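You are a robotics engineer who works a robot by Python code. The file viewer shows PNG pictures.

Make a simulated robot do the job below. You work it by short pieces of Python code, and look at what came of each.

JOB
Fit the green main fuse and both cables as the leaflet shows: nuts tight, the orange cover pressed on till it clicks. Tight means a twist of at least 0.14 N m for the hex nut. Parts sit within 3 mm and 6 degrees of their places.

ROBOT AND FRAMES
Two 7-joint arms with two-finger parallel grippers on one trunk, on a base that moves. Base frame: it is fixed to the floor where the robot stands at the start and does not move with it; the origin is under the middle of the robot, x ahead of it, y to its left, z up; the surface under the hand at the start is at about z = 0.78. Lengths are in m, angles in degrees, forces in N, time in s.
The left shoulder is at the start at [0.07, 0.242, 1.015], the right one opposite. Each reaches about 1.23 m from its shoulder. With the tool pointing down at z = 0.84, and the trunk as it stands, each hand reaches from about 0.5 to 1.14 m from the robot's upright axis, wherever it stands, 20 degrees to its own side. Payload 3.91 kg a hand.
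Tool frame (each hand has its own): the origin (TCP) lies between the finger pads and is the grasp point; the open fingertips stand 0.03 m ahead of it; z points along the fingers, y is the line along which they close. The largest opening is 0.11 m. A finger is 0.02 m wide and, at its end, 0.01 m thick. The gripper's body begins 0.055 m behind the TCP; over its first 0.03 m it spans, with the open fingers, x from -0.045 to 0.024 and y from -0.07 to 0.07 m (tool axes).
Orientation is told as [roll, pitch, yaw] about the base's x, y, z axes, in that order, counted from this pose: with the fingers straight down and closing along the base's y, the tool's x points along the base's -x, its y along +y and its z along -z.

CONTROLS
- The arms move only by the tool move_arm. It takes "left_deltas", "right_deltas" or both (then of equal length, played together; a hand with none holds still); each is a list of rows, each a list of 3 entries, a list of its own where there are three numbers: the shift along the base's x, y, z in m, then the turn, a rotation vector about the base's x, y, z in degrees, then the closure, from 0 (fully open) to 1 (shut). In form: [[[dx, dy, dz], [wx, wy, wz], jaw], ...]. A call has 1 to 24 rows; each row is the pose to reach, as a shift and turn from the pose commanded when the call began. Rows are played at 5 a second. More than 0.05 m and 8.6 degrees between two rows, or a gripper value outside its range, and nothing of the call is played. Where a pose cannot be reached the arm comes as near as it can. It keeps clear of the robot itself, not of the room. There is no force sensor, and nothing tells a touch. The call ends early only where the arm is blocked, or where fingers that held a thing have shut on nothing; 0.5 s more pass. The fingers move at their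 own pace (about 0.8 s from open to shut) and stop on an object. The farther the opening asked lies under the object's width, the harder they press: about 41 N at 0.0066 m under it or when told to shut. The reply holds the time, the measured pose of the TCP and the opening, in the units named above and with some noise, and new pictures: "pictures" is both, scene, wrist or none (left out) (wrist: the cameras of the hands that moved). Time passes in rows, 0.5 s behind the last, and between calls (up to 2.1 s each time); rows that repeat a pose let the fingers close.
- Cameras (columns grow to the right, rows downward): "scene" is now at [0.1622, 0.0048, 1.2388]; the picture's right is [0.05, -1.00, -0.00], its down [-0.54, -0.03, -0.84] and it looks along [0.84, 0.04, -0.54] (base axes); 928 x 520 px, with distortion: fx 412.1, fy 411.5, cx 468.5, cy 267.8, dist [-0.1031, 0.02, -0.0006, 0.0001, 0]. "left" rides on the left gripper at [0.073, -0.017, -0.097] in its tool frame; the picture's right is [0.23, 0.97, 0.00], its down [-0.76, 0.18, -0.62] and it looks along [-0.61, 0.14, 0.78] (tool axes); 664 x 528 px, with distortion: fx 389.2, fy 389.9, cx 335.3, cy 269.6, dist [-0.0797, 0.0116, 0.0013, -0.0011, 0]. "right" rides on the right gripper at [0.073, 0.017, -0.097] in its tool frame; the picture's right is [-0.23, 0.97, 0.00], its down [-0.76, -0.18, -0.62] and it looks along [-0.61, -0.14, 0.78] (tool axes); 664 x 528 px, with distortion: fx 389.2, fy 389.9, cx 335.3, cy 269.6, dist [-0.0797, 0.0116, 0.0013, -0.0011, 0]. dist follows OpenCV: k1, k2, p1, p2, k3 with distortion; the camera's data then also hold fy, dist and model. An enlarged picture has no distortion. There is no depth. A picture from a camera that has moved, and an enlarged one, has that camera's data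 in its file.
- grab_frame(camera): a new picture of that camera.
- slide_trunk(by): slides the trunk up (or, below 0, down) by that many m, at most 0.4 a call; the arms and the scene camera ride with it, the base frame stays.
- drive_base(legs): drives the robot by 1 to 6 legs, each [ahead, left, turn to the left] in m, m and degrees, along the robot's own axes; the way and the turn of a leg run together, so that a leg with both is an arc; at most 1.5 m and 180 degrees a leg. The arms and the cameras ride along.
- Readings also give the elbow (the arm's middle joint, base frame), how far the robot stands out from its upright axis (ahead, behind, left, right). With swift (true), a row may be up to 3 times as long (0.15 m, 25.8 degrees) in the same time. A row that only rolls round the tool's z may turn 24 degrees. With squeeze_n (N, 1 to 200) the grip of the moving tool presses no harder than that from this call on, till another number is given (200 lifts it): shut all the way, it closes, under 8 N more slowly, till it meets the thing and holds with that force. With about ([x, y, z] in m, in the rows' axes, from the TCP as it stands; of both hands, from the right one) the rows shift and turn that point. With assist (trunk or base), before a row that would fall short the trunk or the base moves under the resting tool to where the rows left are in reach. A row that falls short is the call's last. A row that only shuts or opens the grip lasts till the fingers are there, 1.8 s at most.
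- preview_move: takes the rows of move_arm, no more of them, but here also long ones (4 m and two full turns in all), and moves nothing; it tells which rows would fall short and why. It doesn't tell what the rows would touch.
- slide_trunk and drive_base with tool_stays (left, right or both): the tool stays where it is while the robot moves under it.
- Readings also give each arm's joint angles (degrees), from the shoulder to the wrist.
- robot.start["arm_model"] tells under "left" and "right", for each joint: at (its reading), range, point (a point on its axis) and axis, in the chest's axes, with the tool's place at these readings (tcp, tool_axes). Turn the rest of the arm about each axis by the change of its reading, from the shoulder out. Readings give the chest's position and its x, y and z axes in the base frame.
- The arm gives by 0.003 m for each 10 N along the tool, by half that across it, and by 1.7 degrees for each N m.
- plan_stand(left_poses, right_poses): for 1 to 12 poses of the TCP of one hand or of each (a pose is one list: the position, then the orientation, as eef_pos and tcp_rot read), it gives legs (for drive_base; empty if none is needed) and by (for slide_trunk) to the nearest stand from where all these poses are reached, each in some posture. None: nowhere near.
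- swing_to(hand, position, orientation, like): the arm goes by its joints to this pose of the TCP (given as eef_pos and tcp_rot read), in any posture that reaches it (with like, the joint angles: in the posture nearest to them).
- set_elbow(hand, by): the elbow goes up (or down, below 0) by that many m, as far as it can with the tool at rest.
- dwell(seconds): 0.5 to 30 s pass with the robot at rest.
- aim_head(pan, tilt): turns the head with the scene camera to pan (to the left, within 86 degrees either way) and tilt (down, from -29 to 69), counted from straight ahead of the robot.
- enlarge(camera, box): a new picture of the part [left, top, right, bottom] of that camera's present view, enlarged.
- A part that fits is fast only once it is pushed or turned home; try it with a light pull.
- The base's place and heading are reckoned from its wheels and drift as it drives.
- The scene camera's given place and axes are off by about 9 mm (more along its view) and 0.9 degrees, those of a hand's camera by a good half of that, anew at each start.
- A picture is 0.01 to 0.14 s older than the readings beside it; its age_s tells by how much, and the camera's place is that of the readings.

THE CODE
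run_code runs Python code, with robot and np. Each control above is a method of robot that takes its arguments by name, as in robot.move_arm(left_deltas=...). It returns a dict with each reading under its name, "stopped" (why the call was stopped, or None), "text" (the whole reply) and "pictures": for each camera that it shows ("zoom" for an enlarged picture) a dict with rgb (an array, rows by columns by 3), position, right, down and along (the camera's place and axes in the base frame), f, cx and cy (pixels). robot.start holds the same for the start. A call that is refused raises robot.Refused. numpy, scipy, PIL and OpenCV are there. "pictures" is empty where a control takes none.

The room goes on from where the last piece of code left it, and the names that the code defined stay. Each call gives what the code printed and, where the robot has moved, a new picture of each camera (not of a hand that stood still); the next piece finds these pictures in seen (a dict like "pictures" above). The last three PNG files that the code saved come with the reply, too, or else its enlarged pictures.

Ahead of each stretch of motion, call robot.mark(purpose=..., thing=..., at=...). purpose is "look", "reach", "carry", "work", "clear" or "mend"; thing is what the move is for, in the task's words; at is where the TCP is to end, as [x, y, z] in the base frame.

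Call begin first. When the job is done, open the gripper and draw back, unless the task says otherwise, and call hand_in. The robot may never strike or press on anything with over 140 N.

Request:
begin()

```text
The code runs in /workdir/runs/start0.
clock: 0.0
left_eef_pos: [0.7877, 0.3315, 1.061]
left_tcp_rot: [-0.1, 0.1, -0.1]
left_finger_gap: 0.1099
left_joint angles: [91.5, 50.1, -65.2, 96.1, 93.6, -115.4, 46.9]
left_elbow: [0.4422, 0.6355, 1.0398]
right_eef_pos: [0.681, -0.2955, 1.1285]
right_tcp_rot: [0.0, 0.1, 0.0]
right_finger_gap: 0.1098
right_joint angles: [102.3, 53.9, -70.3, 107.5, -73.2, 115.3, -121.4]
right_elbow: [0.4053, -0.6579, 1.1005]
trunk travel left (down, up): [-0.46, 0.48]
robot x, y, heading: [0.0045, 0.0004, -0.0]
stands out: [0.854, 0.27, 0.731, 0.752]
chest position: [0.0102, 0.0007, 1.015]
chest axes: [[1.0, 0.0, -0.0095], [0.0, 1.0, 0.0], [0.0095, 0.0, 1.0]]
head pan, tilt: [2.8, 31.9]
at 0 s; pictures: scene, right, left
```

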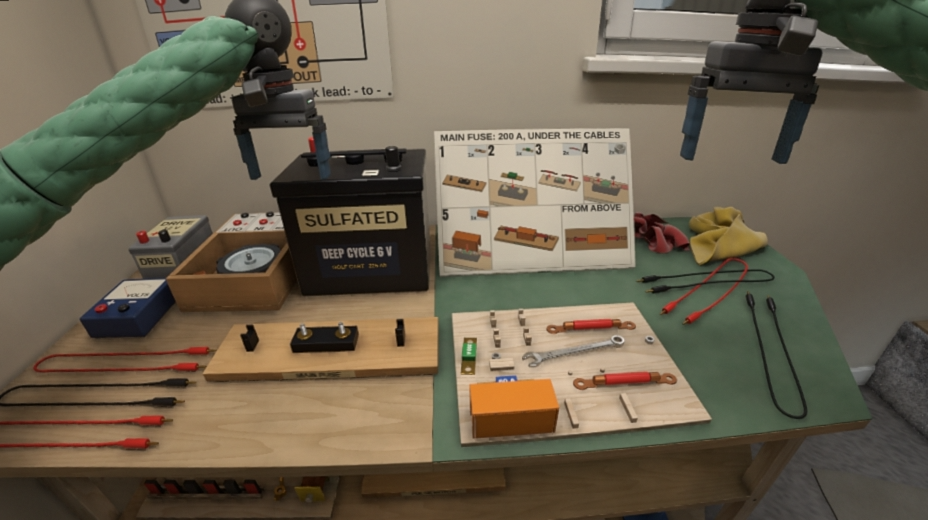

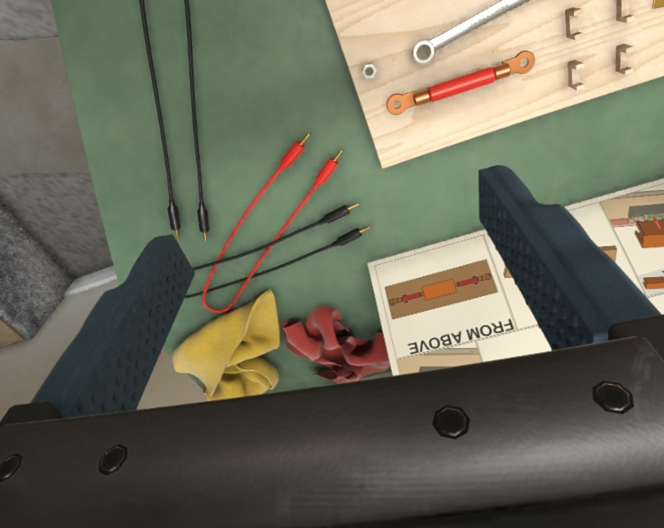

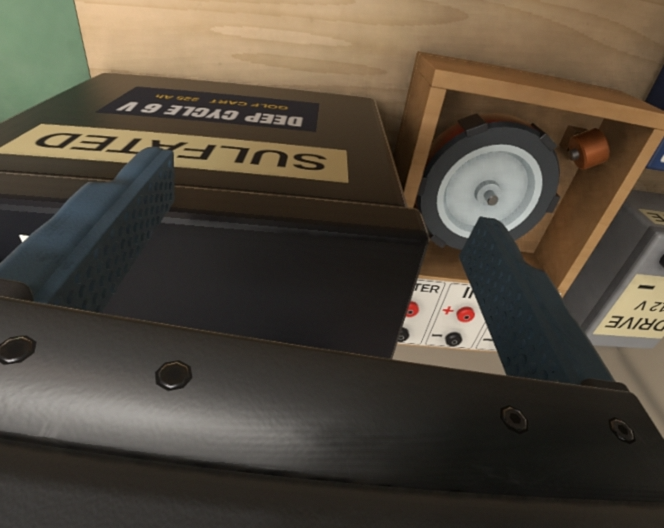

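```python
from PIL import Image
import cv2
def save(p,name):
    Image.fromarray(p['rgb']).save(name)
r=robot.enlarge(camera='scene',box=[430,120,640,280]); p=r['pictures']['zoom']; print({k:v for k,v in p.items() if k!='rgb'},p['rgb'].shape); save(p,'a.png')
r=robot.enlarge(camera='scene',box=[440,290,720,450]); save(r['pictures']['zoom'],'b.png')
r=robot.enlarge(camera='scene',box=[200,290,450,400]); save(r['pictures']['zoom'],'c.png')
print(robot.start.keys()); print(robot.start['arm_model'])
```

```text
{'position': array([0.1622, 0.0048, 1.2388]), 'right': array([ 4.810e-02, -9.988e-01, -5.000e-04]), 'down': array([-0.5355, -0.0254, -0.8441]), 'along': array([ 0.8431,  0.0409, -0.5361]), 'f': 1293.9, 'cx': 247.4, 'cy': 478.9, 'age_s': 0.107} (518, 928, 3)
dict_keys(['stopped', 'text', 'clock', 'left_eef_pos', 'left_tcp_rot', 'left_finger_gap', 'left_joint angles', 'left_elbow', 'right_eef_pos', 'right_tcp_rot', 'right_finger_gap', 'right_joint angles', 'right_elbow', 'trunk travel left (down, up)', 'robot x, y, heading', 'stands out', 'chest position', 'chest axes', 'head pan, tilt', 'pictures', 'arm_model'])
{'left': {'at': [91.52, 50.08, -65.22, 96.06, 93.6, -115.36, 46.95], 'range': [[-66.0, 170.0], [-23.0, 147.0], [-147.0, 147.0], [2.0, 144.0], [-164.0, 164.0], [-115.0, 115.0], [-172.0, 172.0]], 'point': [[0.0604, 0.1559, 0.0013], [0.0604, 0.2425, 0.0013], [0.1644, 0.3669, 0.0051], [0.4324, 0.6356, 0.0303], [0.5561, 0.5562, 0.103], [0.7629, 0.332, 0.2521], [0.7639, 0.3321, 0.1971]], 'axis': [[0.0, -1.0, 0.0], [-0.036, 0.0, 0.9994], [-0.6413, -0.7669, -0.0231], [0.354, -0.269, -0.8958], [-0.6093, 0.6603, -0.439], [-0.7304, -0.6829, -0.0134], [-0.018, -0.0004, 0.9998]], 'slides': [False, False, False, False, False, False, False], 'tcp': [0.7663, 0.3321, 0.0621],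 'tool_axes': [[-0.9998, -0.0002, -0.018], [-0.0002, 1.0, 0.0004], [0.018, 0.0004, -0.9998]]}, 'right': {'at': [102.29, 53.93, -70.3, 107.5, -73.25, 115.29, -121.43], 'range': [[-66.0, 170.0], [-23.0, 147.0], [-147.0, 147.0], [2.0, 144.0], [-164.0, 164.0], [-115.0, 115.0], [-172.0, 172.0]], 'point': [[0.0604, -0.1559, 0.0013], [0.0604, -0.2425, 0.0013], [0.1535, -0.3736, 0.0225], [0.3956, -0.6591, 0.0905], [0.4974, -0.5582, 0.1703], [0.6548, -0.2962, 0.318], [0.6558, -0.2963, 0.2631]], 'axis': [[0.0, -1.0, 0.0], [0.2222, 0.0, -0.975], [0.574, -0.8083, 0.1308], [-0.4748, -0.1984, 0.8574], [0.4636, 0.7717, 0.4353], [-0.8532, 0.5214, -0.0157], [0.0181, -0.0004, -0.9998]], 'slides': [False, False, False, False, False, False, False], 'tcp': [0.6582, -0.2963, 0.1281], 'tool_axes': [[-0.9998, -0.0001, -0.0181], [-0.0001, 1.0, -0.0004], [0.0181, -0.0004, -0.9998]]}}
at 0 s; pictures: a.png, b.png, c.png
```

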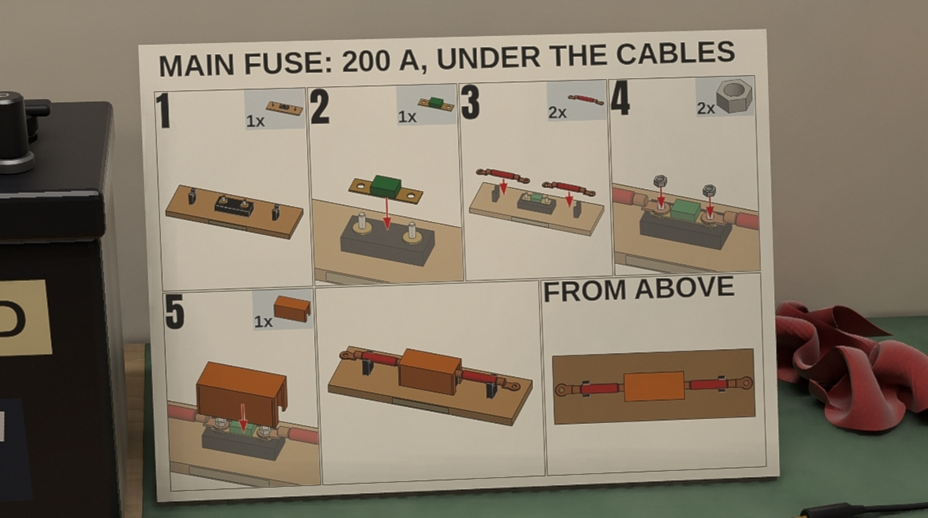

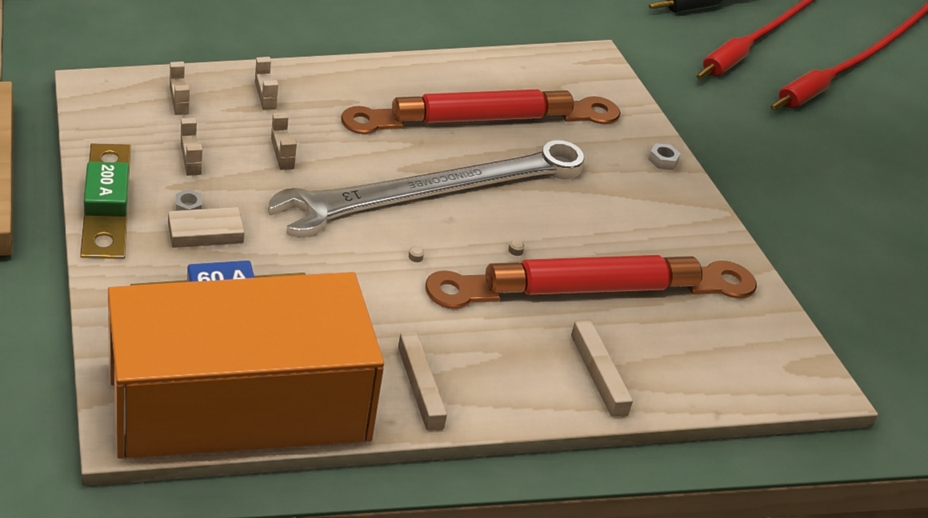

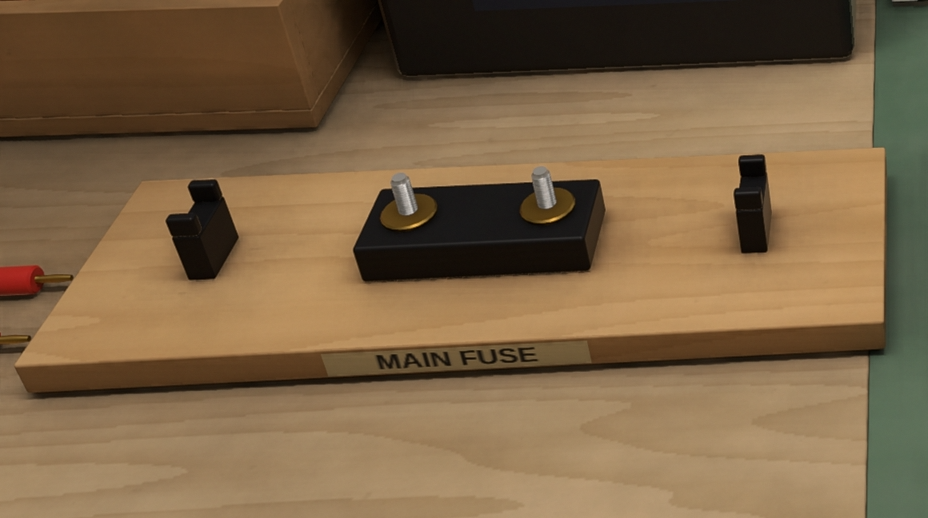

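```python
r=robot.enlarge(camera='scene',box=[485,140,635,210]); save(r['pictures']['zoom'],'a.png')
r=robot.enlarge(camera='scene',box=[435,200,565,275]); save(r['pictures']['zoom'],'b.png')
r=robot.enlarge(camera='scene',box=[535,200,640,275]); save(r['pictures']['zoom'],'c.png')
```

```text
at 0 s; pictures: a.png, b.png, c.png
```

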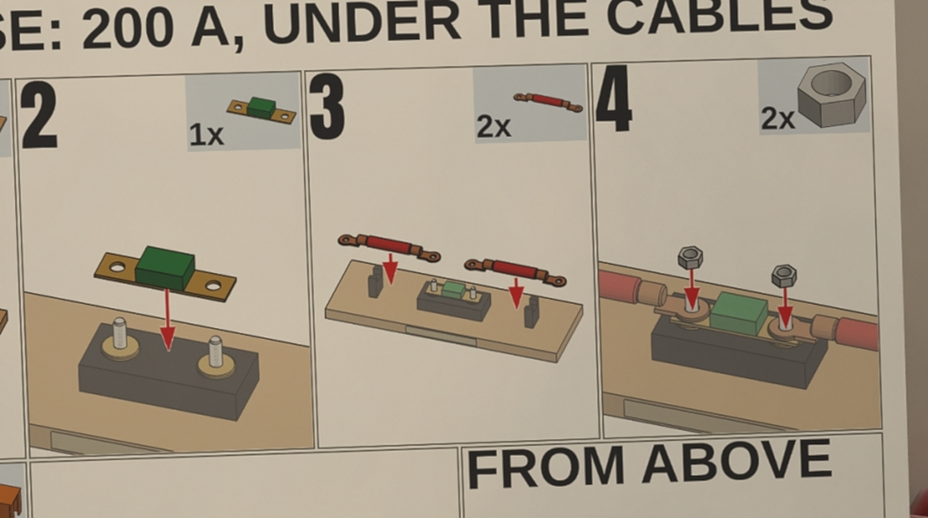

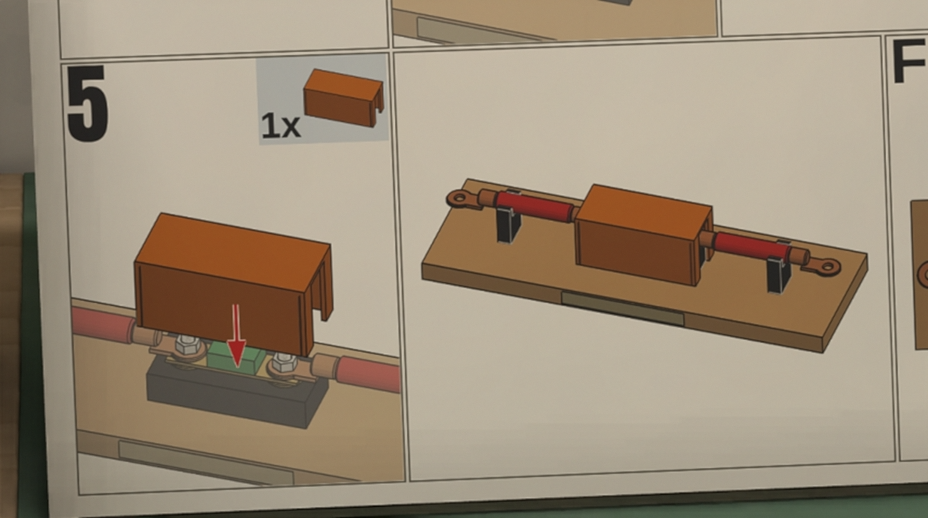

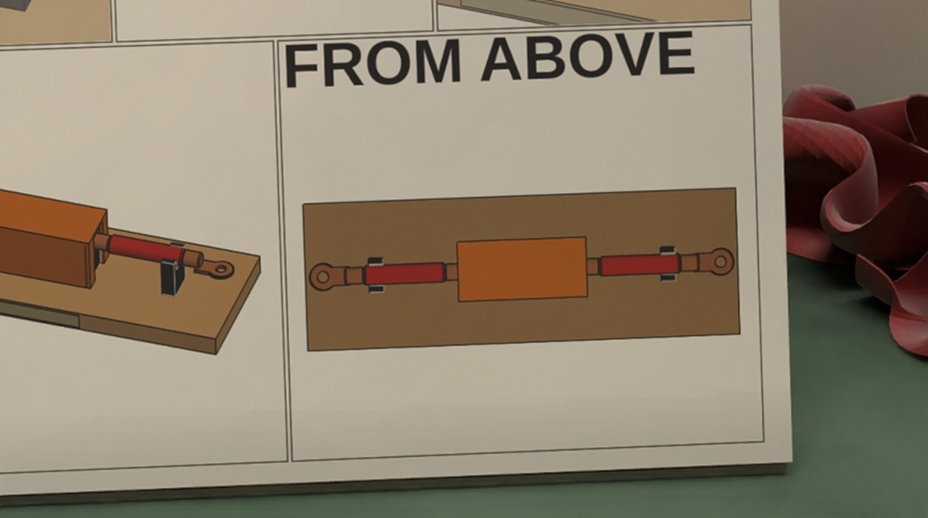

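```python
import pickle
def ray(p,u,v):
    if 'dist' in p and p.get('dist') is not None:
        K=np.array([[p['f'],0,p['cx']],[0,p.get('fy',p['f']),p['cy']],[0,0,1]])
        xy=cv2.undistortPointsIter(np.array([[[u,v]]],float),K,np.array(p['dist'],float),None,None,(3,100,1e-10))[0,0]
    else:
        xy=np.array([(u-p['cx'])/p['f'],(v-p['cy'])/p['f']])
    d=np.array(p['right'])*xy[0]+np.array(p['down'])*xy[1]+np.array(p['along'])
    return np.array(p['position'],float),d/np.linalg.norm(d)
def onz(p,u,v,z):
    o,d=ray(p,u,v); return o+d*(z-o[2])/d[2]
def proj(p,X):
    X=np.array(X,float)-np.array(p['position'])
    c=np.array([X@p['right'],X@p['down'],X@p['along']])
    if p.get('dist') is not None:
        K=np.array([[p['f'],0,p['cx']],[0,p.get('fy',p['f']),p['cy']],[0,0,1]])
        return cv2.projectPoints(c[None],np.zeros(3),np.zeros(3),K,np.array(p['dist'],float))[0][0,0]
    return np.array([c[0]/c[2]*p['f']+p['cx'],c[1]/c[2]*p['f']+p['cy']])
def tri(obs):
    A=np.zeros((3,3));b=np.zeros(3)
    rs=[ray(*o) for o in obs]
    for o,d in rs:
        M=np.eye(3)-np.outer(d,d);A+=M;b+=M@o
    X=np.linalg.solve(A,b)
    return X,[np.linalg.norm(np.cross(X-o,d)) for o,d in rs]
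np.set_printoptions(precision=4,suppress=True)
def zoom(cam,box,name=None):
    p=robot.enlarge(camera=cam,box=list(box))['pictures']['zoom']
    if name: save(p,name)
    return p
S0=robot.start['pictures']
for k in S0: print(k,{a:b for a,b in S0[k].items() if a!='rgb'})
zh=zoom('scene',[275,310,375,366],'a.png')
zf=zoom('scene',[450,325,550,381],'b.png')
zr=zoom('right',[340,0,664,180],'c.png')
for p in (zh,zf,zr): print({a:b for a,b in p.items() if a!='rgb'},p['rgb'].shape)
```

```text
scene {'position': array([0.1622, 0.0048, 1.2388]), 'right': array([ 0.0481, -0.9988, -0.0005]), 'down': array([-0.5355, -0.0254, -0.8441]), 'along': array([ 0.8431,  0.0409, -0.5361]), 'f': 412.1, 'cx': 468.5, 'cy': 267.8, 'fy': 411.5, 'dist': array([-0.1031,  0.02  , -0.0006,  0.0001,  0.    ]), 'model': 'radial', 'age_s': 0.107}
right {'position': array([ 0.6055, -0.2797,  1.2262]), 'right': array([ 0.2271,  0.9739, -0.0008]), 'down': array([ 0.7621, -0.1772,  0.6228]), 'along': array([ 0.6064, -0.1421, -0.7823]), 'f': 389.2, 'cx': 335.3, 'cy': 269.6, 'fy': 389.9, 'dist': array([-0.0797,  0.0116,  0.0013, -0.0011,  0.    ]), 'model': 'radial', 'age_s': 0.108}
left {'position': array([0.715 , 0.3147, 1.1588]), 'right': array([-0.2263,  0.974 ,  0.0009]), 'down': array([0.7629, 0.1767, 0.6219]), 'along': array([ 0.6056,  0.1415, -0.7831]), 'f': 389.2, 'cx': 335.3, 'cy': 269.6, 'fy': 389.9, 'dist': array([-0.0797,  0.0116,  0.0013, -0.0011,  0.    ]), 'model': 'radial', 'age_s': 0.13}
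{'position': array([0.1622, 0.0048, 1.2388]), 'right': array([ 0.0481, -0.9988, -0.0005]), 'down': array([-0.5355, -0.0254, -0.8441]), 'along': array([ 0.8431,  0.0409, -0.5361]), 'f': 3631.4, 'cx': 1756.5, 'cy': -374.7, 'age_s': 0.107} (518, 928, 3)
{'position': array([0.1622, 0.0048, 1.2388]), 'right': array([ 0.0481, -0.9988, -0.0005]), 'down': array([-0.5355, -0.0254, -0.8441]), 'along': array([ 0.8431,  0.0409, -0.5361]), 'f': 3721.4, 'cx': 176.0, 'cy': -518.5, 'age_s': 0.107} (518, 928, 3)
{'position': array([ 0.6055, -0.2797,  1.2262]), 'right': array([ 0.2271,  0.9739, -0.0008]), 'down': array([ 0.7621, -0.1772,  0.6228]), 'along': array([ 0.6064, -0.1421, -0.7823]), 'f': 718.9, 'cx': -9.0, 'cy': 556.6, 'age_s': 0.108} (524, 664, 3)
at 0 s; pictures: a.png, b.png, c.png
```

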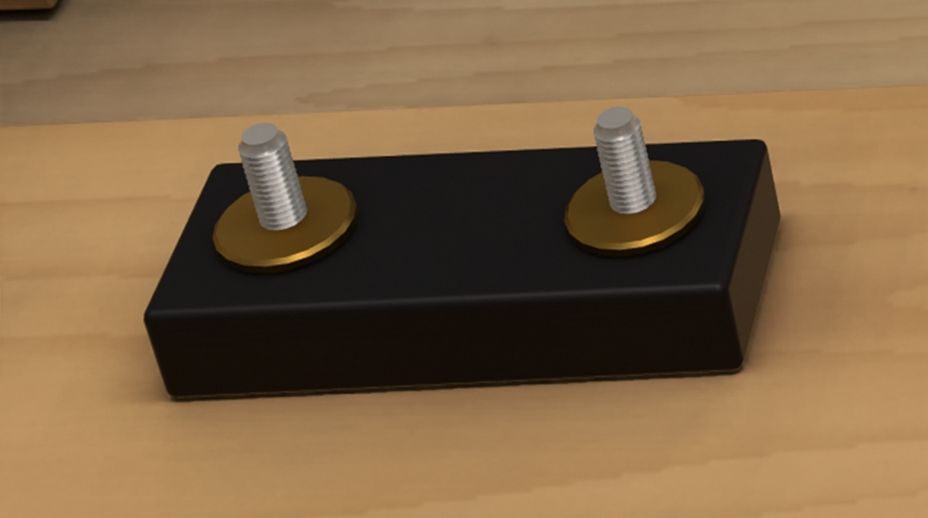

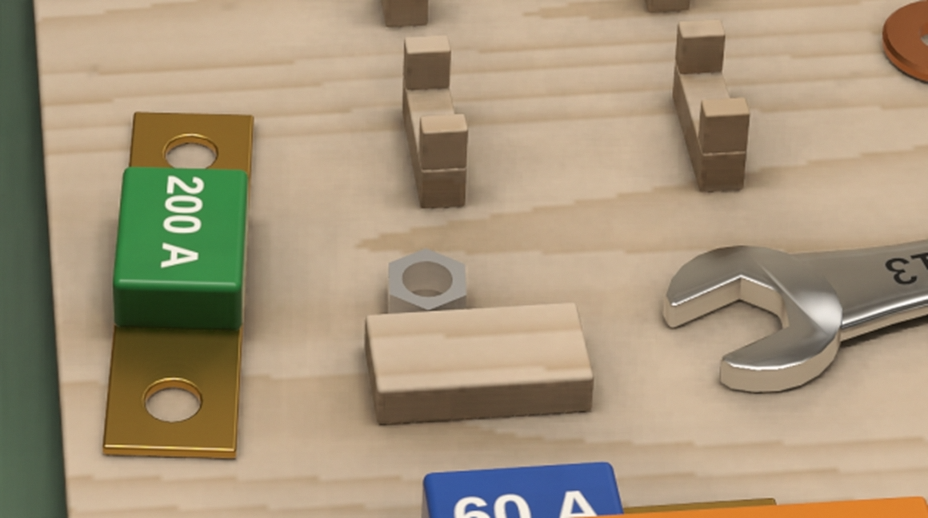

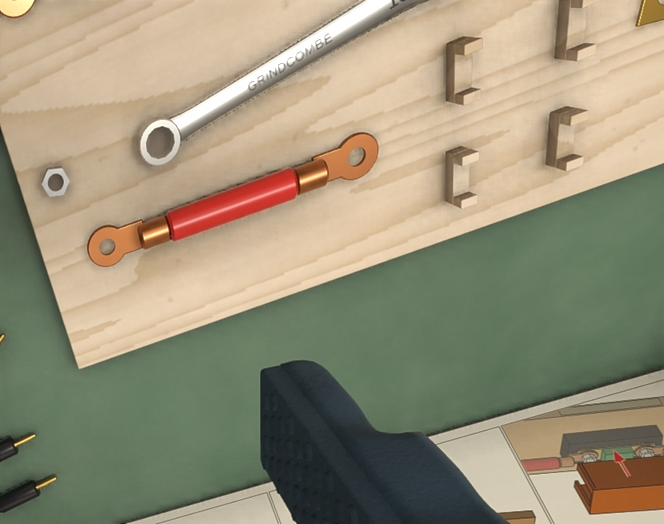

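```python
zc=zoom('scene',[540,300,680,378],'a.png')
zd=zoom('scene',[560,350,700,428],'b.png')
zo=zoom('scene',[455,365,595,443],'c.png')
for p in (zc,zd,zo): print({a:b for a,b in p.items() if a in('f','cx','cy')},p['rgb'].shape)
sc=S0['scene'];rc=S0['right']
for n,a,b in [('nut2',(649.5,339),(369,71)),('corner',(633,302),(382,167)),('ringR',(626,325),(398,104)),('ringL',(555,329),(523,62))]:
    print(n,tri([(sc,*a),(rc,*b)]))
```

```text
{'f': 2595.2, 'cx': -451.9, 'cy': -203.1} (518, 928, 3)
{'f': 2496.1, 'cx': -552.2, 'cy': -503.5} (518, 928, 3)
{'f': 2579.0, 'cx': 99.3, 'cy': -612.9} (518, 928, 3)
nut2 (array([ 0.6949, -0.2714,  0.7695]), [np.float64(0.008436086224805156), np.float64(0.00843608622480523)])
corner (array([ 0.8098, -0.2761,  0.7637]), [np.float64(0.009467424274554534), np.float64(0.009467424274554546)])
ringR (array([ 0.7387, -0.2445,  0.7633]), [np.float64(0.007842698437545858), np.float64(0.007842698437545906)])
ringL (array([ 0.7167, -0.1103,  0.7736]), [np.float64(0.011439424605839783), np.float64(0.011439424605839712)])
at 0 s; pictures: a.png, b.png, c.png
```

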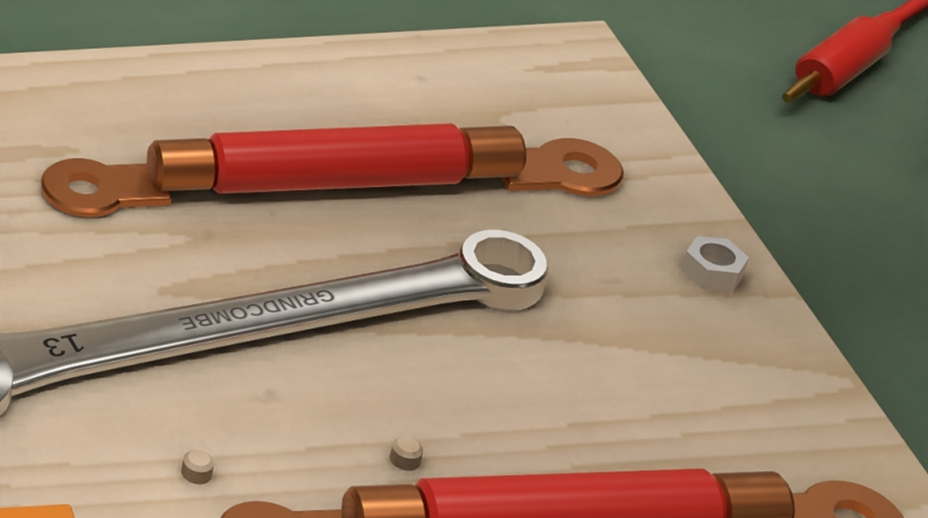

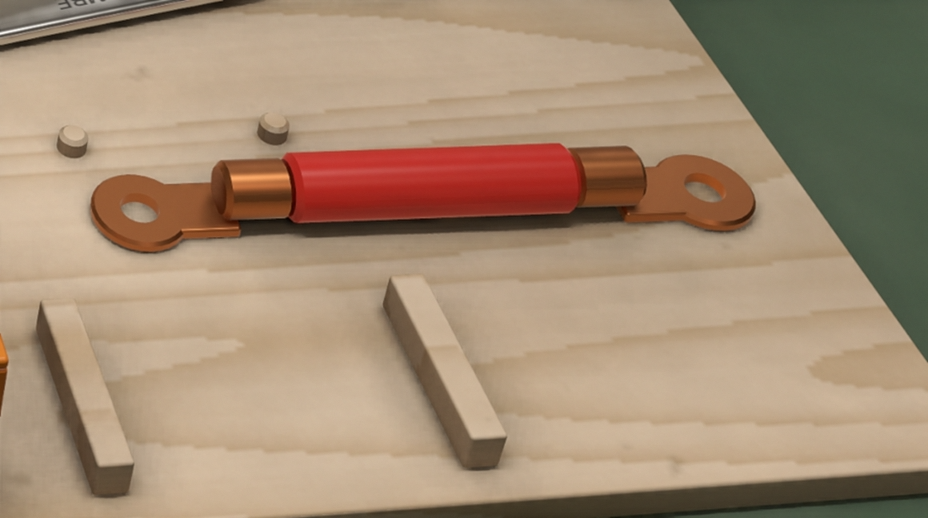

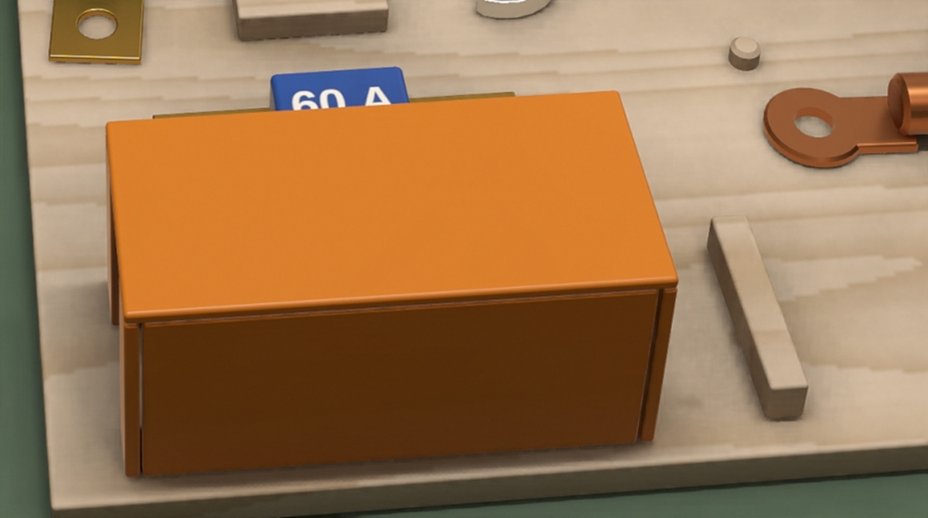

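```python
zl1=zoom('left',[90,130,210,226]);zl2=zoom('left',[440,200,560,296])
Image.fromarray(np.hstack([zl1['rgb'],zl2['rgb']])).save('a.png')
zs1=zoom('scene',[200,90,380,190],'b.png');zs2=zoom('scene',[660,70,840,170],'c.png')
for p in (zl1,zl2,zs1,zs2): print({a:b for a,b in p.items() if a in('f','cx','cy')},p['rgb'].shape)
from scipy.spatial.transform import Rotation as Rot
R0=np.diag([-1.,1,-1])
def Rtool(rpy): return Rot.from_euler('xyz',rpy,degrees=True).as_matrix()@R0
st=robot.start
for h,ps in (('left',(zl1,zl2,zs1)),('right',(zs2,))):
    P=np.array(st[h+'_eef_pos']);R=Rtool(st[h+'_tcp_rot'])
    for y in (-.055,.055):
        for x in (-.01,0,.01):
            print(h,x,y,[proj(p,P+R@[x,y,.03]) for p in ps])
for n,p,u,v,z in [('fuse h1',zf,190,152,.787),('fuse h2',zf,173,399,.787),('nut1',zf,427,278,.793),('studL',zh,260,134,.835),('studR',zh,615,118,.835),('cab1L',zc,82,183,.789),('cab1R',zc,580,162,.789),('cab2L',zd,140,207,.789),('cab2R',zd,705,187,.789),('nut2',zc,717,254,.793),('cov',zo,128,476,.786),('cov',zo,652,442,.786),('batt',sc,303,295,.78),('batt',sc,427,291,.78)]:
    print(n,onz(p,u,v,z))
```

```text
{'f': 1998.9, 'cx': 1312.8, 'cy': 748.7} (524, 664, 3)
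{'f': 2039.6, 'cx': -552.4, 'cy': 379.6} (524, 664, 3)
{'f': 1924.3, 'cx': 1340.1, 'cy': 885.2} (518, 928, 3)
{'f': 1777.8, 'cx': -849.5, 'cy': 949.5} (518, 928, 3)
left -0.01 -0.055 [array([537.6775, 427.798 ]), array([-1343.3049,    52.1641]), array([636.4988, 382.9003])]
left 0 -0.055 [array([536.6286, 303.863 ]), array([-1344.3752,   -74.2945]), array([625.8826, 392.1911])]
left 0.01 -0.055 [array([535.4837, 168.5747]), array([-1345.5434,  -212.3373]), array([614.987 , 401.7264])]
left -0.01 0.055 [array([1948.5629,  701.9794]), array([ 96.3078, 331.9282]), array([322.6512, 378.5717])]
left 0 0.055 [array([2003.0766,  601.532 ]), array([151.9315, 229.4355]), array([308.065, 387.739])]
left 0.01 0.055 [array([2062.0511,  492.8653]), array([212.1067, 118.5562]), array([293.0978, 397.1459])]
right -0.01 -0.055 [array([485.6645, 403.0534])]
right 0 -0.055 [array([506.5747, 412.8553])]
right 0.01 -0.055 [array([528.2059, 422.9951])]
right -0.01 0.055 [array([ 91.6553, 398.1438])]
right 0 0.055 [array([105.7607, 407.7754])]
right 0.01 0.055 [array([120.3481, 417.7362])]
fuse h1 [0.6525 0.0262 0.787 ]
fuse h2 [0.5939 0.0263 0.787 ]
nut1 [ 0.6173 -0.015   0.793 ]
studL [0.6241 0.2819 0.835 ]
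studR [0.6311 0.223  0.835 ]
cab1L [ 0.6878 -0.1096  0.789 ]
cab1R [ 0.7025 -0.2423  0.789 ]
cab2L [ 0.57   -0.1361  0.789 ]
cab2R [ 0.5824 -0.2693  0.789 ]
nut2 [ 0.6636 -0.2643  0.793 ]
cov [0.4755 0.0145 0.786 ]
cov [ 0.4881 -0.0895  0.786 ]
batt [0.7716 0.3511 0.78  ]
batt [0.7973 0.115  0.78  ]
at 0 s; pictures: a.png, b.png, c.png
```

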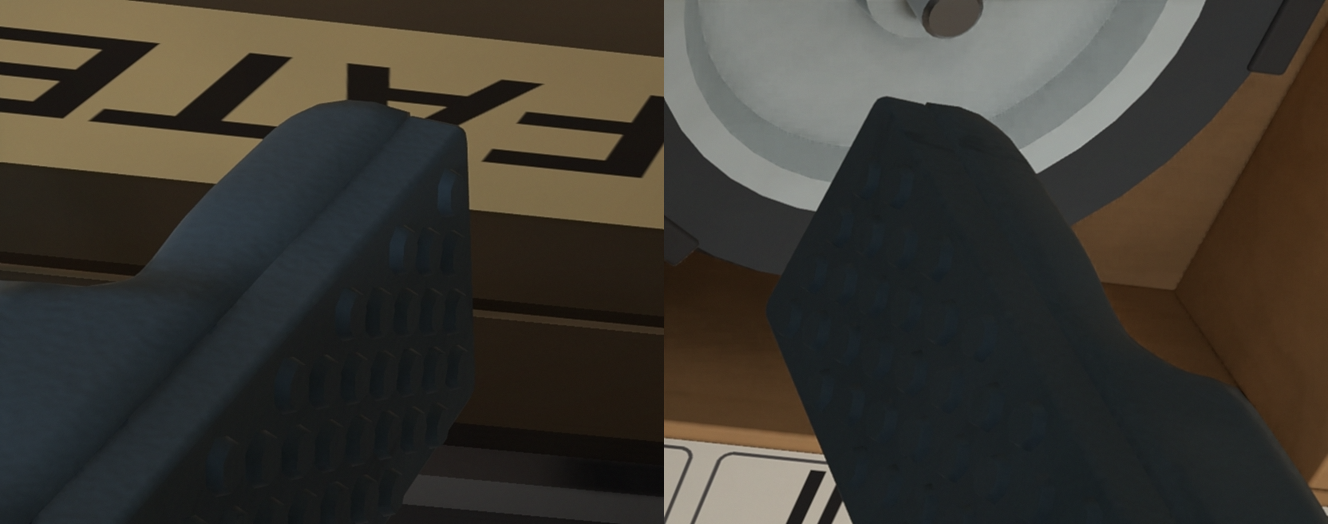

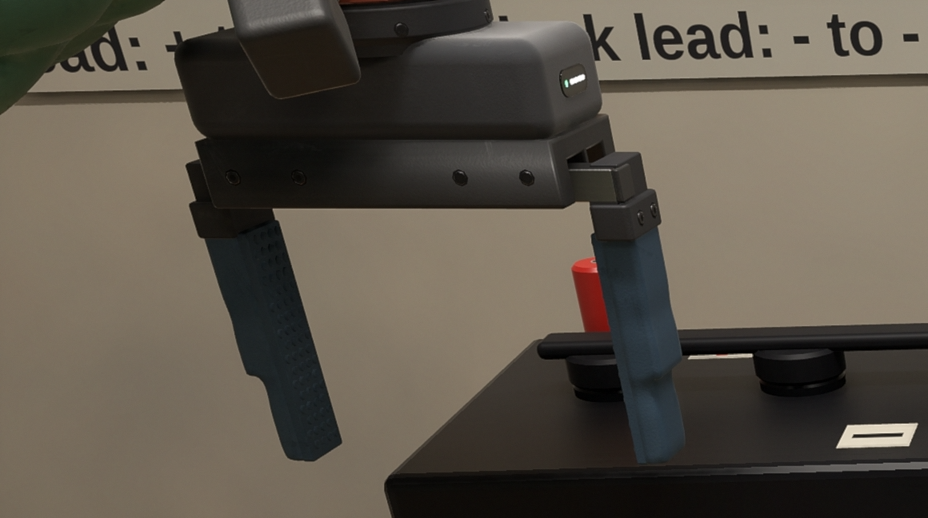

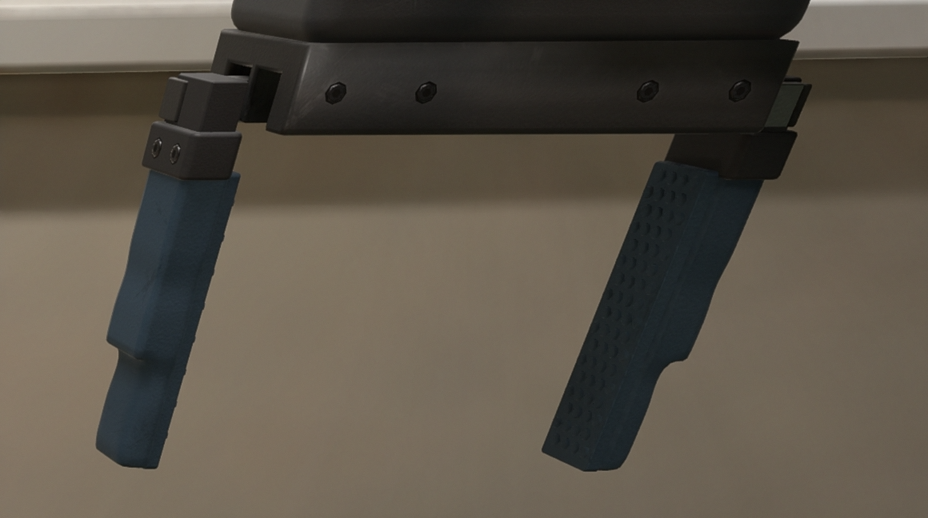

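```python
zr1=zoom('right',[120,220,240,316]);zr2=zoom('right',[440,150,560,246])
def bright(a,g=0.6): return (255*(a/255.)**g).astype(np.uint8)
Image.fromarray(bright(np.hstack([zr1['rgb'],zr2['rgb']]))).save('a.png')
zlb=zoom('left',[60,30,664,330]); Image.fromarray(bright(zlb['rgb'])).save('b.png')
zsb=zoom('scene',[160,160,440,320]); Image.fromarray(bright(zsb['rgb'])).save('c.png')
```

```text
at 0 s; pictures: a.png, b.png, c.png
```

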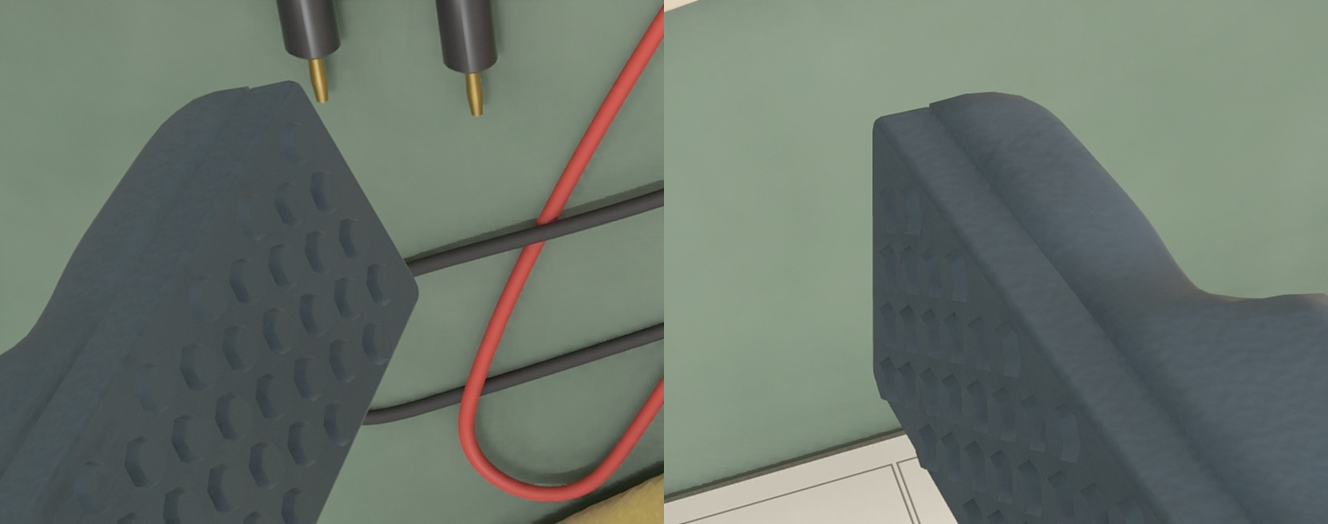

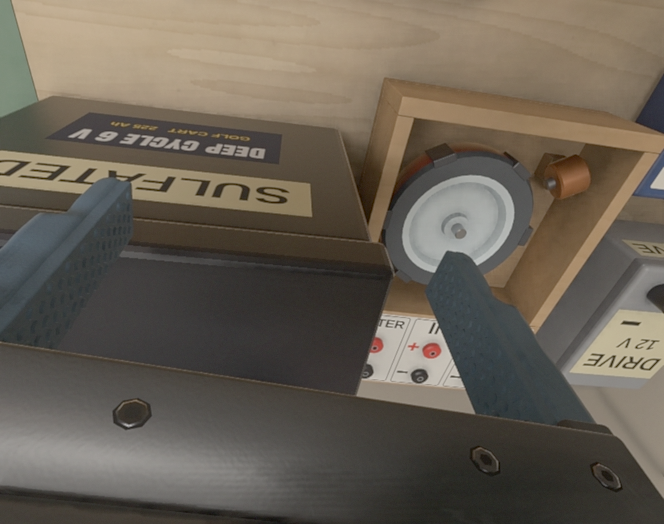

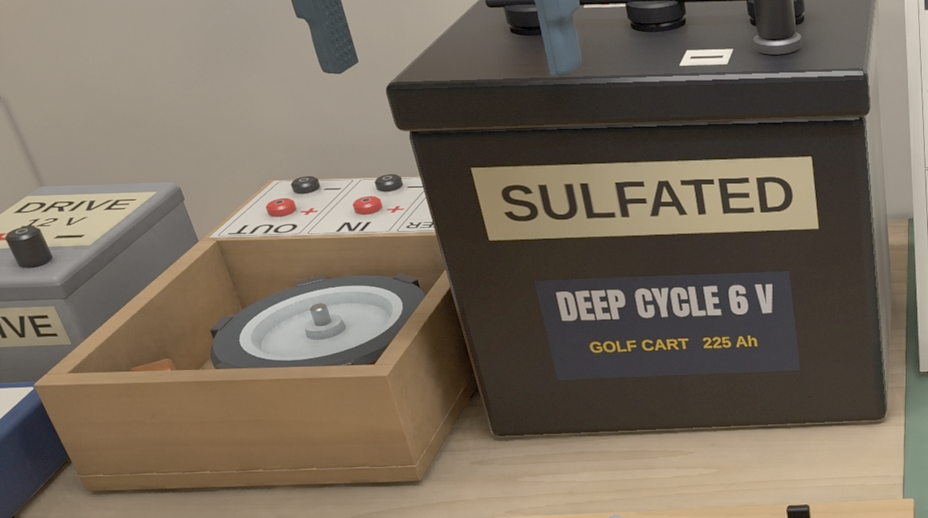

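```python
from scipy.optimize import least_squares
CAL={'scene':np.zeros(6),'left':np.zeros(6),'right':np.zeros(6)}
def camR(p):
    M=np.array([p['right'],p['down'],p['along']]).T
    U,_,Vt=np.linalg.svd(M);return U@Vt
def cor(p,cam,c=None):
    c=CAL[cam] if c is None else c
    M=camR(p);q=dict(p)
    q['position']=np.array(p['position'])+M@c[3:]
    M2=M@Rot.from_rotvec(c[:3]).as_matrix()
    q['right'],q['down'],q['along']=M2.T
    return q
def norm_xy(p,u,v):
    if p.get('dist') is not None:
        K=np.array([[p['f'],0,p['cx']],[0,p.get('fy',p['f']),p['cy']],[0,0,1]])
        return cv2.undistortPointsIter(np.array([[[u,v]]],float),K,np.array(p['dist'],float),None,None,(3,100,1e-10))[0,0]
    return np.array([(u-p['cx'])/p['f'],(v-p['cy'])/p['f']])
OBS=[];KNOWN={}
def ob(cam,p,name,u,v,s=1.5):
    OBS.append(dict(cam=cam,p=p,name=name,u=u,v=v,s=s,xy=norm_xy(p,u,v),M=camR(p),o=np.array(p['position'])))
def BA(verbose=True,pose_s=0.0005):
    cnt={}
    for o in OBS: cnt[o['name']]=cnt.get(o['name'],0)+1
    names=[n for n in cnt if n not in KNOWN and cnt[n]>=2]
    use=[o for o in OBS if o['name'] in KNOWN or o['name'] in names]
    cams=['scene','left','right']
    x0=np.concatenate([CAL[c] for c in cams]+[tri([(cor(o['p'],o['cam']),o['u'],o['v']) for o in OBS if o['name']==n])[0] for n in names])
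    def res(x,raw=False):
        out=[];Rs={c:Rot.from_rotvec(x[6*i:6*i+3]).as_matrix() for i,c in enumerate(cams)}
        for o in use:
            i=cams.index(o['cam']);n=o['name']
            X=KNOWN[n] if n in KNOWN else x[18+3*names.index(n):21+3*names.index(n)]
            c=Rs[o['cam']].T@(o['M'].T@(X-o['o'])-x[6*i+3:6*i+6])
            e=c[:2]/c[2]-o['xy']
            sg=np.hypot(o['s']/o['p']['f'],pose_s/c[2])
            out.append(e*c[2]*1000 if raw else e/sg)
        if raw: return out
        for i,c in enumerate(cams):
            k=1 if c=='scene' else .55
            out.append(x[6*i:6*i+3]/(np.radians(.9)*k));out.append(x[6*i+3:6*i+6]/(np.array([.007,.007,.011])*k))
        return np.concatenate(out)
    s=least_squares(res,x0,loss='soft_l1',f_scale=2,x_scale=0.001)
    cov=np.linalg.inv(s.jac.T@s.jac);sd=np.sqrt(np.diag(cov))
    for i,c in enumerate(cams):
        CAL[c]=s.x[6*i:6*i+6];print(c,np.degrees(CAL[c][:3]).round(2),(CAL[c][3:]*1000).round(1),'+-',np.degrees(sd[6*i:6*i+3]).round(2),(sd[6*i+3:6*i+6]*1000).round(1))
    PT={n:s.x[18+3*j:21+3*j] for j,n in enumerate(names)}
    if verbose:
        rr=res(s.x,True)
        for n in list(KNOWN)+names:
            print(n,PT.get(n,''),[(o['cam'][0],*[float(a) for a in e.round(1)]) for o,e in zip(use,rr) if o['name']==n])
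    return PT
for h in ('left','right'):
    P=np.array(st[h+'_eef_pos']);R=Rtool(st[h+'_tcp_rot'])
    for sx,x in (('+',.01),('-',-.01)):
        for sy,y in (('+',.055),('-',-.055)):
            KNOWN[h[0]+sx+sy]=P+R@[x,y,.03]
ob('left',zl1,'l+-',467,126,5);ob('left',zl1,'l--',472,399,8);ob('left',zl2,'l++',214,95,5);ob('left',zl2,'l-+',101,312,5)
ob('right',zr1,'r+-',297,79,5);ob('right',zr1,'r--',421,292,5);ob('right',zr2,'r++',209,118,5);ob('right',zr2,'r-+',210,380,8)
ob('scene',zs1,'l-+',342,442,2);ob('scene',zs1,'l++',313,461,2);ob('scene',zs1,'l+-',638,463,2)
ob('scene',zs2,'r--',542,451,2);ob('scene',zs2,'r+-',585,471,2);ob('scene',zs2,'r++',158,469,2)
for n,a,b in [('sul_tl',(311,216),(471,168)),('sul_bl',(309,183),(489,240)),('dc_tl',(279,164),(536,281)),('dc_bl',(281,135),(557,379)),('dc_tr',(47,139),(789,271)),('dc_br',(86,114),(799,370)),('shaft',(459,232),(318,307)),('box_tr',(402,96),(387,375)),('red_in',(376,345),(368,202)),('red_out',(432,351),(280,204)),('blk_out',(420,376),(305,180))]:
    ob('left',zlb,n,*a);ob('scene',zsb,n,*b)
for n,a,b in [('nut2',(55.5,182.5),(717,254)),('c1R',(107,247),(580,162)),('c1L',(357,156),(82,183)),('ring',(160,142),(504,256)),('traycorner',(79,368),(604,21))]:
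    ob('right',zr,n,*a);ob('scene',zc,n,*b,2)
ob('right',rc,'leaf_br',368,262);ob('scene',sc,'leaf_br',635.5,267.5)
PT=BA()
for n,p,u,v,z in [('fuse h1',zf,190,152,.787),('fuse h2',zf,173,399,.787),('nut1',zf,427,278,.793),('studL',zh,260,134,.835),('studR',zh,615,118,.835),('cab2L',zd,140,207,.789),('cab2R',zd,705,187,.789),('cov',zo,128,476,.786),('cov',zo,652,442,.786),('batt',zsb,495,436,.78),('batt',zsb,884,420,.78)]:
    print(n,onz(cor(p,'scene'),u,v,z))
```

```text
scene [-0.37 -0.42  0.6 ] [ -5.9 -23.    5.4] +- [0.56 0.29 0.15] [4.2 5.7 1.4]
left [-8.63  6.17 -0.8 ] [-15.7 -20.7   8.4] +- [0.87 0.39 0.32] [1.2 2.2 1.1]
right [ 0.55 -0.53  0.05] [ 7.4 -2.3  8.4] +- [0.52 0.39 0.22] [1.2 1.3 0.8]
l++  [('l', 1.3, 1.4), ('s', 0.5, 0.2)]
l+-  [('l', 0.5, -0.4), ('s', -0.2, -0.1)]
l-+  [('l', -1.1, -0.4), ('s', 0.5, -0.4)]
l--  [('l', -0.2, -0.6)]
r++  [('r', -0.1, -0.4), ('s', 2.4, 0.4)]
r+-  [('r', -0.0, -0.2), ('s', -0.2, 0.1)]
r-+  [('r', 0.0, 0.3)]
r--  [('r', 0.5, 0.4), ('s', -0.7, -0.6)]
sul_tl [0.8206 0.3538 0.9591] [('l', 0.1, -0.0), ('s', 0.1, -0.0)]
sul_bl [0.8291 0.3597 0.908 ] [('l', -0.6, 0.1), ('s', -0.5, 0.1)]
dc_tl [0.8388 0.3426 0.8742] [('l', -1.4, 0.3), ('s', -1.0, 0.3)]
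dc_bl [0.8527 0.3516 0.7912] [('l', -1.3, 0.3), ('s', -0.7, 0.2)]
dc_tr [0.8673 0.1899 0.8672] [('l', -0.6, 0.5), ('s', -0.5, 0.5)]
dc_br [0.8817 0.1931 0.7837] [('l', 2.3, -1.3), ('s', 1.3, -1.1)]
shaft [0.8904 0.5265 0.8224] [('l', -24.0, -0.7), ('s', -1.9, -0.3)]
box_tr [0.7801 0.4188 0.8423] [('l', -1.8, -0.1), ('s', -1.1, -0.0)]
red_in [1.1088 0.6031 0.7938] [('l', 27.4, 0.4), ('s', 1.7, 0.1)]
red_out [1.1186 0.6884 0.7858] [('l', 8.6, 1.4), ('s', 1.4, 0.4)]
blk_out [1.2275 0.7345 0.7572] [('l', 3.4, 0.8), ('s', 0.8, 0.2)]
nut2 [ 0.6955 -0.2612  0.786 ] [('r', -0.2, -0.1), ('s', -0.1, -0.0)]
c1R [ 0.7361 -0.2384  0.7816] [('r', -0.3, -0.1), ('s', -0.1, -0.1)]
c1L [ 0.7216 -0.1015  0.7823] [('r', 0.6, 0.4), ('s', 0.3, 0.3)]
ring [ 0.6889 -0.2046  0.7894] [('r', 0.2, 0.1), ('s', 0.1, 0.1)]
traycorner [ 0.807  -0.2662  0.7764] [('r', -0.8, -0.4), ('s', -0.3, -0.2)]
leaf_br [ 0.9464 -0.3102  0.7695] [('r', -1.3, -0.7), ('s', -2.4, -1.9)]
fuse h1 [0.6801 0.0396 0.787 ]
fuse h2 [0.6202 0.0398 0.787 ]
nut1 [ 0.6438 -0.0029  0.793 ]
studL [0.6567 0.3057 0.835 ]
studR [0.663  0.2438 0.835 ]
cab2L [ 0.594  -0.1271  0.789 ]
cab2R [ 0.6052 -0.2627  0.789 ]
cov [0.4987 0.0275 0.786 ]
cov [ 0.5107 -0.0794  0.786 ]
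batt [0.804  0.3762 0.78  ]
batt [0.8289 0.1293 0.78  ]
at 0 s; pictures: none, as the robot has not moved
```

```python
OBS[:]=[o for o in OBS if o['name'] not in('red_in','red_out','blk_out')]
for n,a,b in [('red_in',(432,351),(368,202)),('blk_in',(420,376),(388,178))]:
    ob('left',zlb,n,*a);ob('scene',zsb,n,*b)
for c in CAL: CAL[c]=np.zeros(6)
PT=BA()
for n,p,u,v,z in [('fuse h1',zf,190,152,.787),('fuse h2',zf,173,399,.787),('nut1',zf,427,278,.793),('studL',zh,260,134,.835),('studR',zh,615,118,.835),('cab2L',zd,140,207,.789),('cab2R',zd,705,187,.789),('cov',zo,128,476,.786),('cov',zo,652,442,.786),('batt',zsb,495,436,.78),('batt',zsb,884,420,.78)]:
    print(n,onz(cor(p,'scene'),u,v,z))
```

```text
scene [ 1.14 -0.94  0.1 ] [ 2.7 -8.1  9.7] +- [0.42 0.22 0.12] [3.2 4.2 1.2]
left [-0.09  0.04  0.07] [1.8 0.9 5.9] +- [0.44 0.3  0.24] [1.  1.1 0.8]
right [0.15 0.15 0.1 ] [ 5.6 -3.2  8.1] +- [0.44 0.32 0.22] [1.  1.1 0.8]
l++  [('l', 0.2, -0.3), ('s', 0.3, -0.2)]
l+-  [('l', 0.1, -0.1), ('s', -1.3, 0.1)]
l-+  [('l', -0.4, 0.2), ('s', 0.7, -0.2)]
l--  [('l', 0.3, 0.0)]
r++  [('r', -0.0, -0.2), ('s', 1.0, -0.1)]
r+-  [('r', -0.1, -0.3), ('s', -0.0, 0.1)]
r-+  [('r', -0.1, 0.3)]
r--  [('r', 0.4, 0.3), ('s', -0.6, -0.1)]
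sul_tl [0.8058 0.3447 0.9671] [('l', 0.1, -0.0), ('s', 0.1, -0.0)]
sul_bl [0.8058 0.3447 0.9223] [('l', 0.1, -0.0), ('s', 0.1, -0.0)]
dc_tl [0.8089 0.3248 0.894 ] [('l', -0.8, 0.3), ('s', -0.6, 0.3)]
dc_bl [0.8089 0.3251 0.8256] [('l', 0.3, -0.1), ('s', 0.2, -0.1)]
dc_tr [0.8274 0.1778 0.8933] [('l', -1.1, 0.8), ('s', -0.9, 0.9)]
dc_br [0.8268 0.1766 0.8257] [('l', 1.2, -0.7), ('s', 0.7, -0.6)]
shaft [0.8445 0.4892 0.8527] [('l', 0.9, -0.0), ('s', 0.5, 0.0)]
box_tr [0.7568 0.3986 0.8595] [('l', -0.0, 0.0), ('s', -0.0, 0.0)]
nut2 [ 0.6965 -0.259   0.7945] [('r', -0.0, -0.0), ('s', -0.0, -0.0)]
c1R [ 0.7363 -0.2363  0.7911] [('r', -0.1, -0.0), ('s', -0.0, -0.0)]
c1L [ 0.721 -0.102  0.791] [('r', 0.1, 0.1), ('s', 0.1, 0.1)]
ring [ 0.6897 -0.2036  0.7974] [('r', 0.1, 0.0), ('s', 0.0, 0.0)]
traycorner [ 0.8056 -0.2626  0.7881] [('r', -0.1, -0.0), ('s', -0.0, -0.0)]
leaf_br [ 0.9397 -0.3044  0.7857] [('r', -0.4, -0.2), ('s', -0.8, -0.6)]
red_in [0.9694 0.5164 0.8686] [('l', -0.4, 0.0), ('s', -0.2, 0.0)]
blk_in [1.0043 0.518  0.8721] [('l', -0.3, 0.0), ('s', -0.1, 0.0)]
fuse h1 [0.6864 0.0363 0.787 ]
fuse h2 [0.6251 0.0356 0.787 ]
nut1 [ 0.6497 -0.0065  0.793 ]
studL [0.6572 0.3004 0.835 ]
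studR [0.6646 0.2391 0.835 ]
cab2L [ 0.6007 -0.1303  0.789 ]
cab2R [ 0.6139 -0.265   0.789 ]
cov [0.5024 0.0218 0.786 ]
cov [ 0.5159 -0.0836  0.786 ]
batt [0.8099 0.3756 0.78  ]
batt [0.8393 0.1285 0.78  ]
at 0 s; pictures: none, as the robot has not moved
```

```python
from scipy.spatial.transform import Slerp
CMD={h:dict(p=np.array(st[h+'_eef_pos'],float),R=Rot.identity(),gap=0.11) for h in('left','right')}
LAST={}
def jaw(g): return float(np.clip(1-g/0.11,0,1))
def RY(yaw,roll=0,pitch=0): return Rot.from_euler('xyz',[roll,pitch,yaw],degrees=True)
def rows_of(h,poses):
    c=CMD[h]
    return [[list(map(float,p-c['p'])),list(map(float,(R*c['R'].inv()).as_rotvec(degrees=True))),jaw(g)] for p,R,g in poses]
def prev(h,poses):
    r=robot.preview_move(**{h+'_deltas':rows_of(h,[(np.array(p),R,g) for p,R,g in poses])});print(r['text']);return r
r=prev('left',[([.67,.24,.99],RY(0),.05),([.655,.036,.821],RY(0),.05),([.66,.15,.92],RY(-45),.05),([.66,.27,.85],RY(-83),.05),([.7,-.1,.92],RY(-83),.05),([.726,-.148,.821],RY(-83),.05),([.66,.19,.87],RY(-83),.05),([.605,-.176,.821],RY(-83),.05),([.65,.1,.92],RY(0),.05),([.65,.345,.86],RY(97),.05),([.65,-.0065,.82],RY(0),.05),([.696,-.259,.82],RY(-60),.05),([.535,-.03,.85],RY(-83),.05)])
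print(r.keys())
for i in range(3):
    g=robot.grab_frame(camera='left');print(g.get('clock'),g.get('left_eef_pos'),g.get('left_tcp_rot'),g['pictures']['left']['position'])
```

```text
every row is in reach
dict_keys(['stopped', 'text', 'every row is in reach', 'pictures'])
None None None [0.715  0.3147 1.1588]
None None None [0.715  0.3147 1.1588]
None None None [0.715  0.3147 1.1588]
at 0 s; pictures: scene
```

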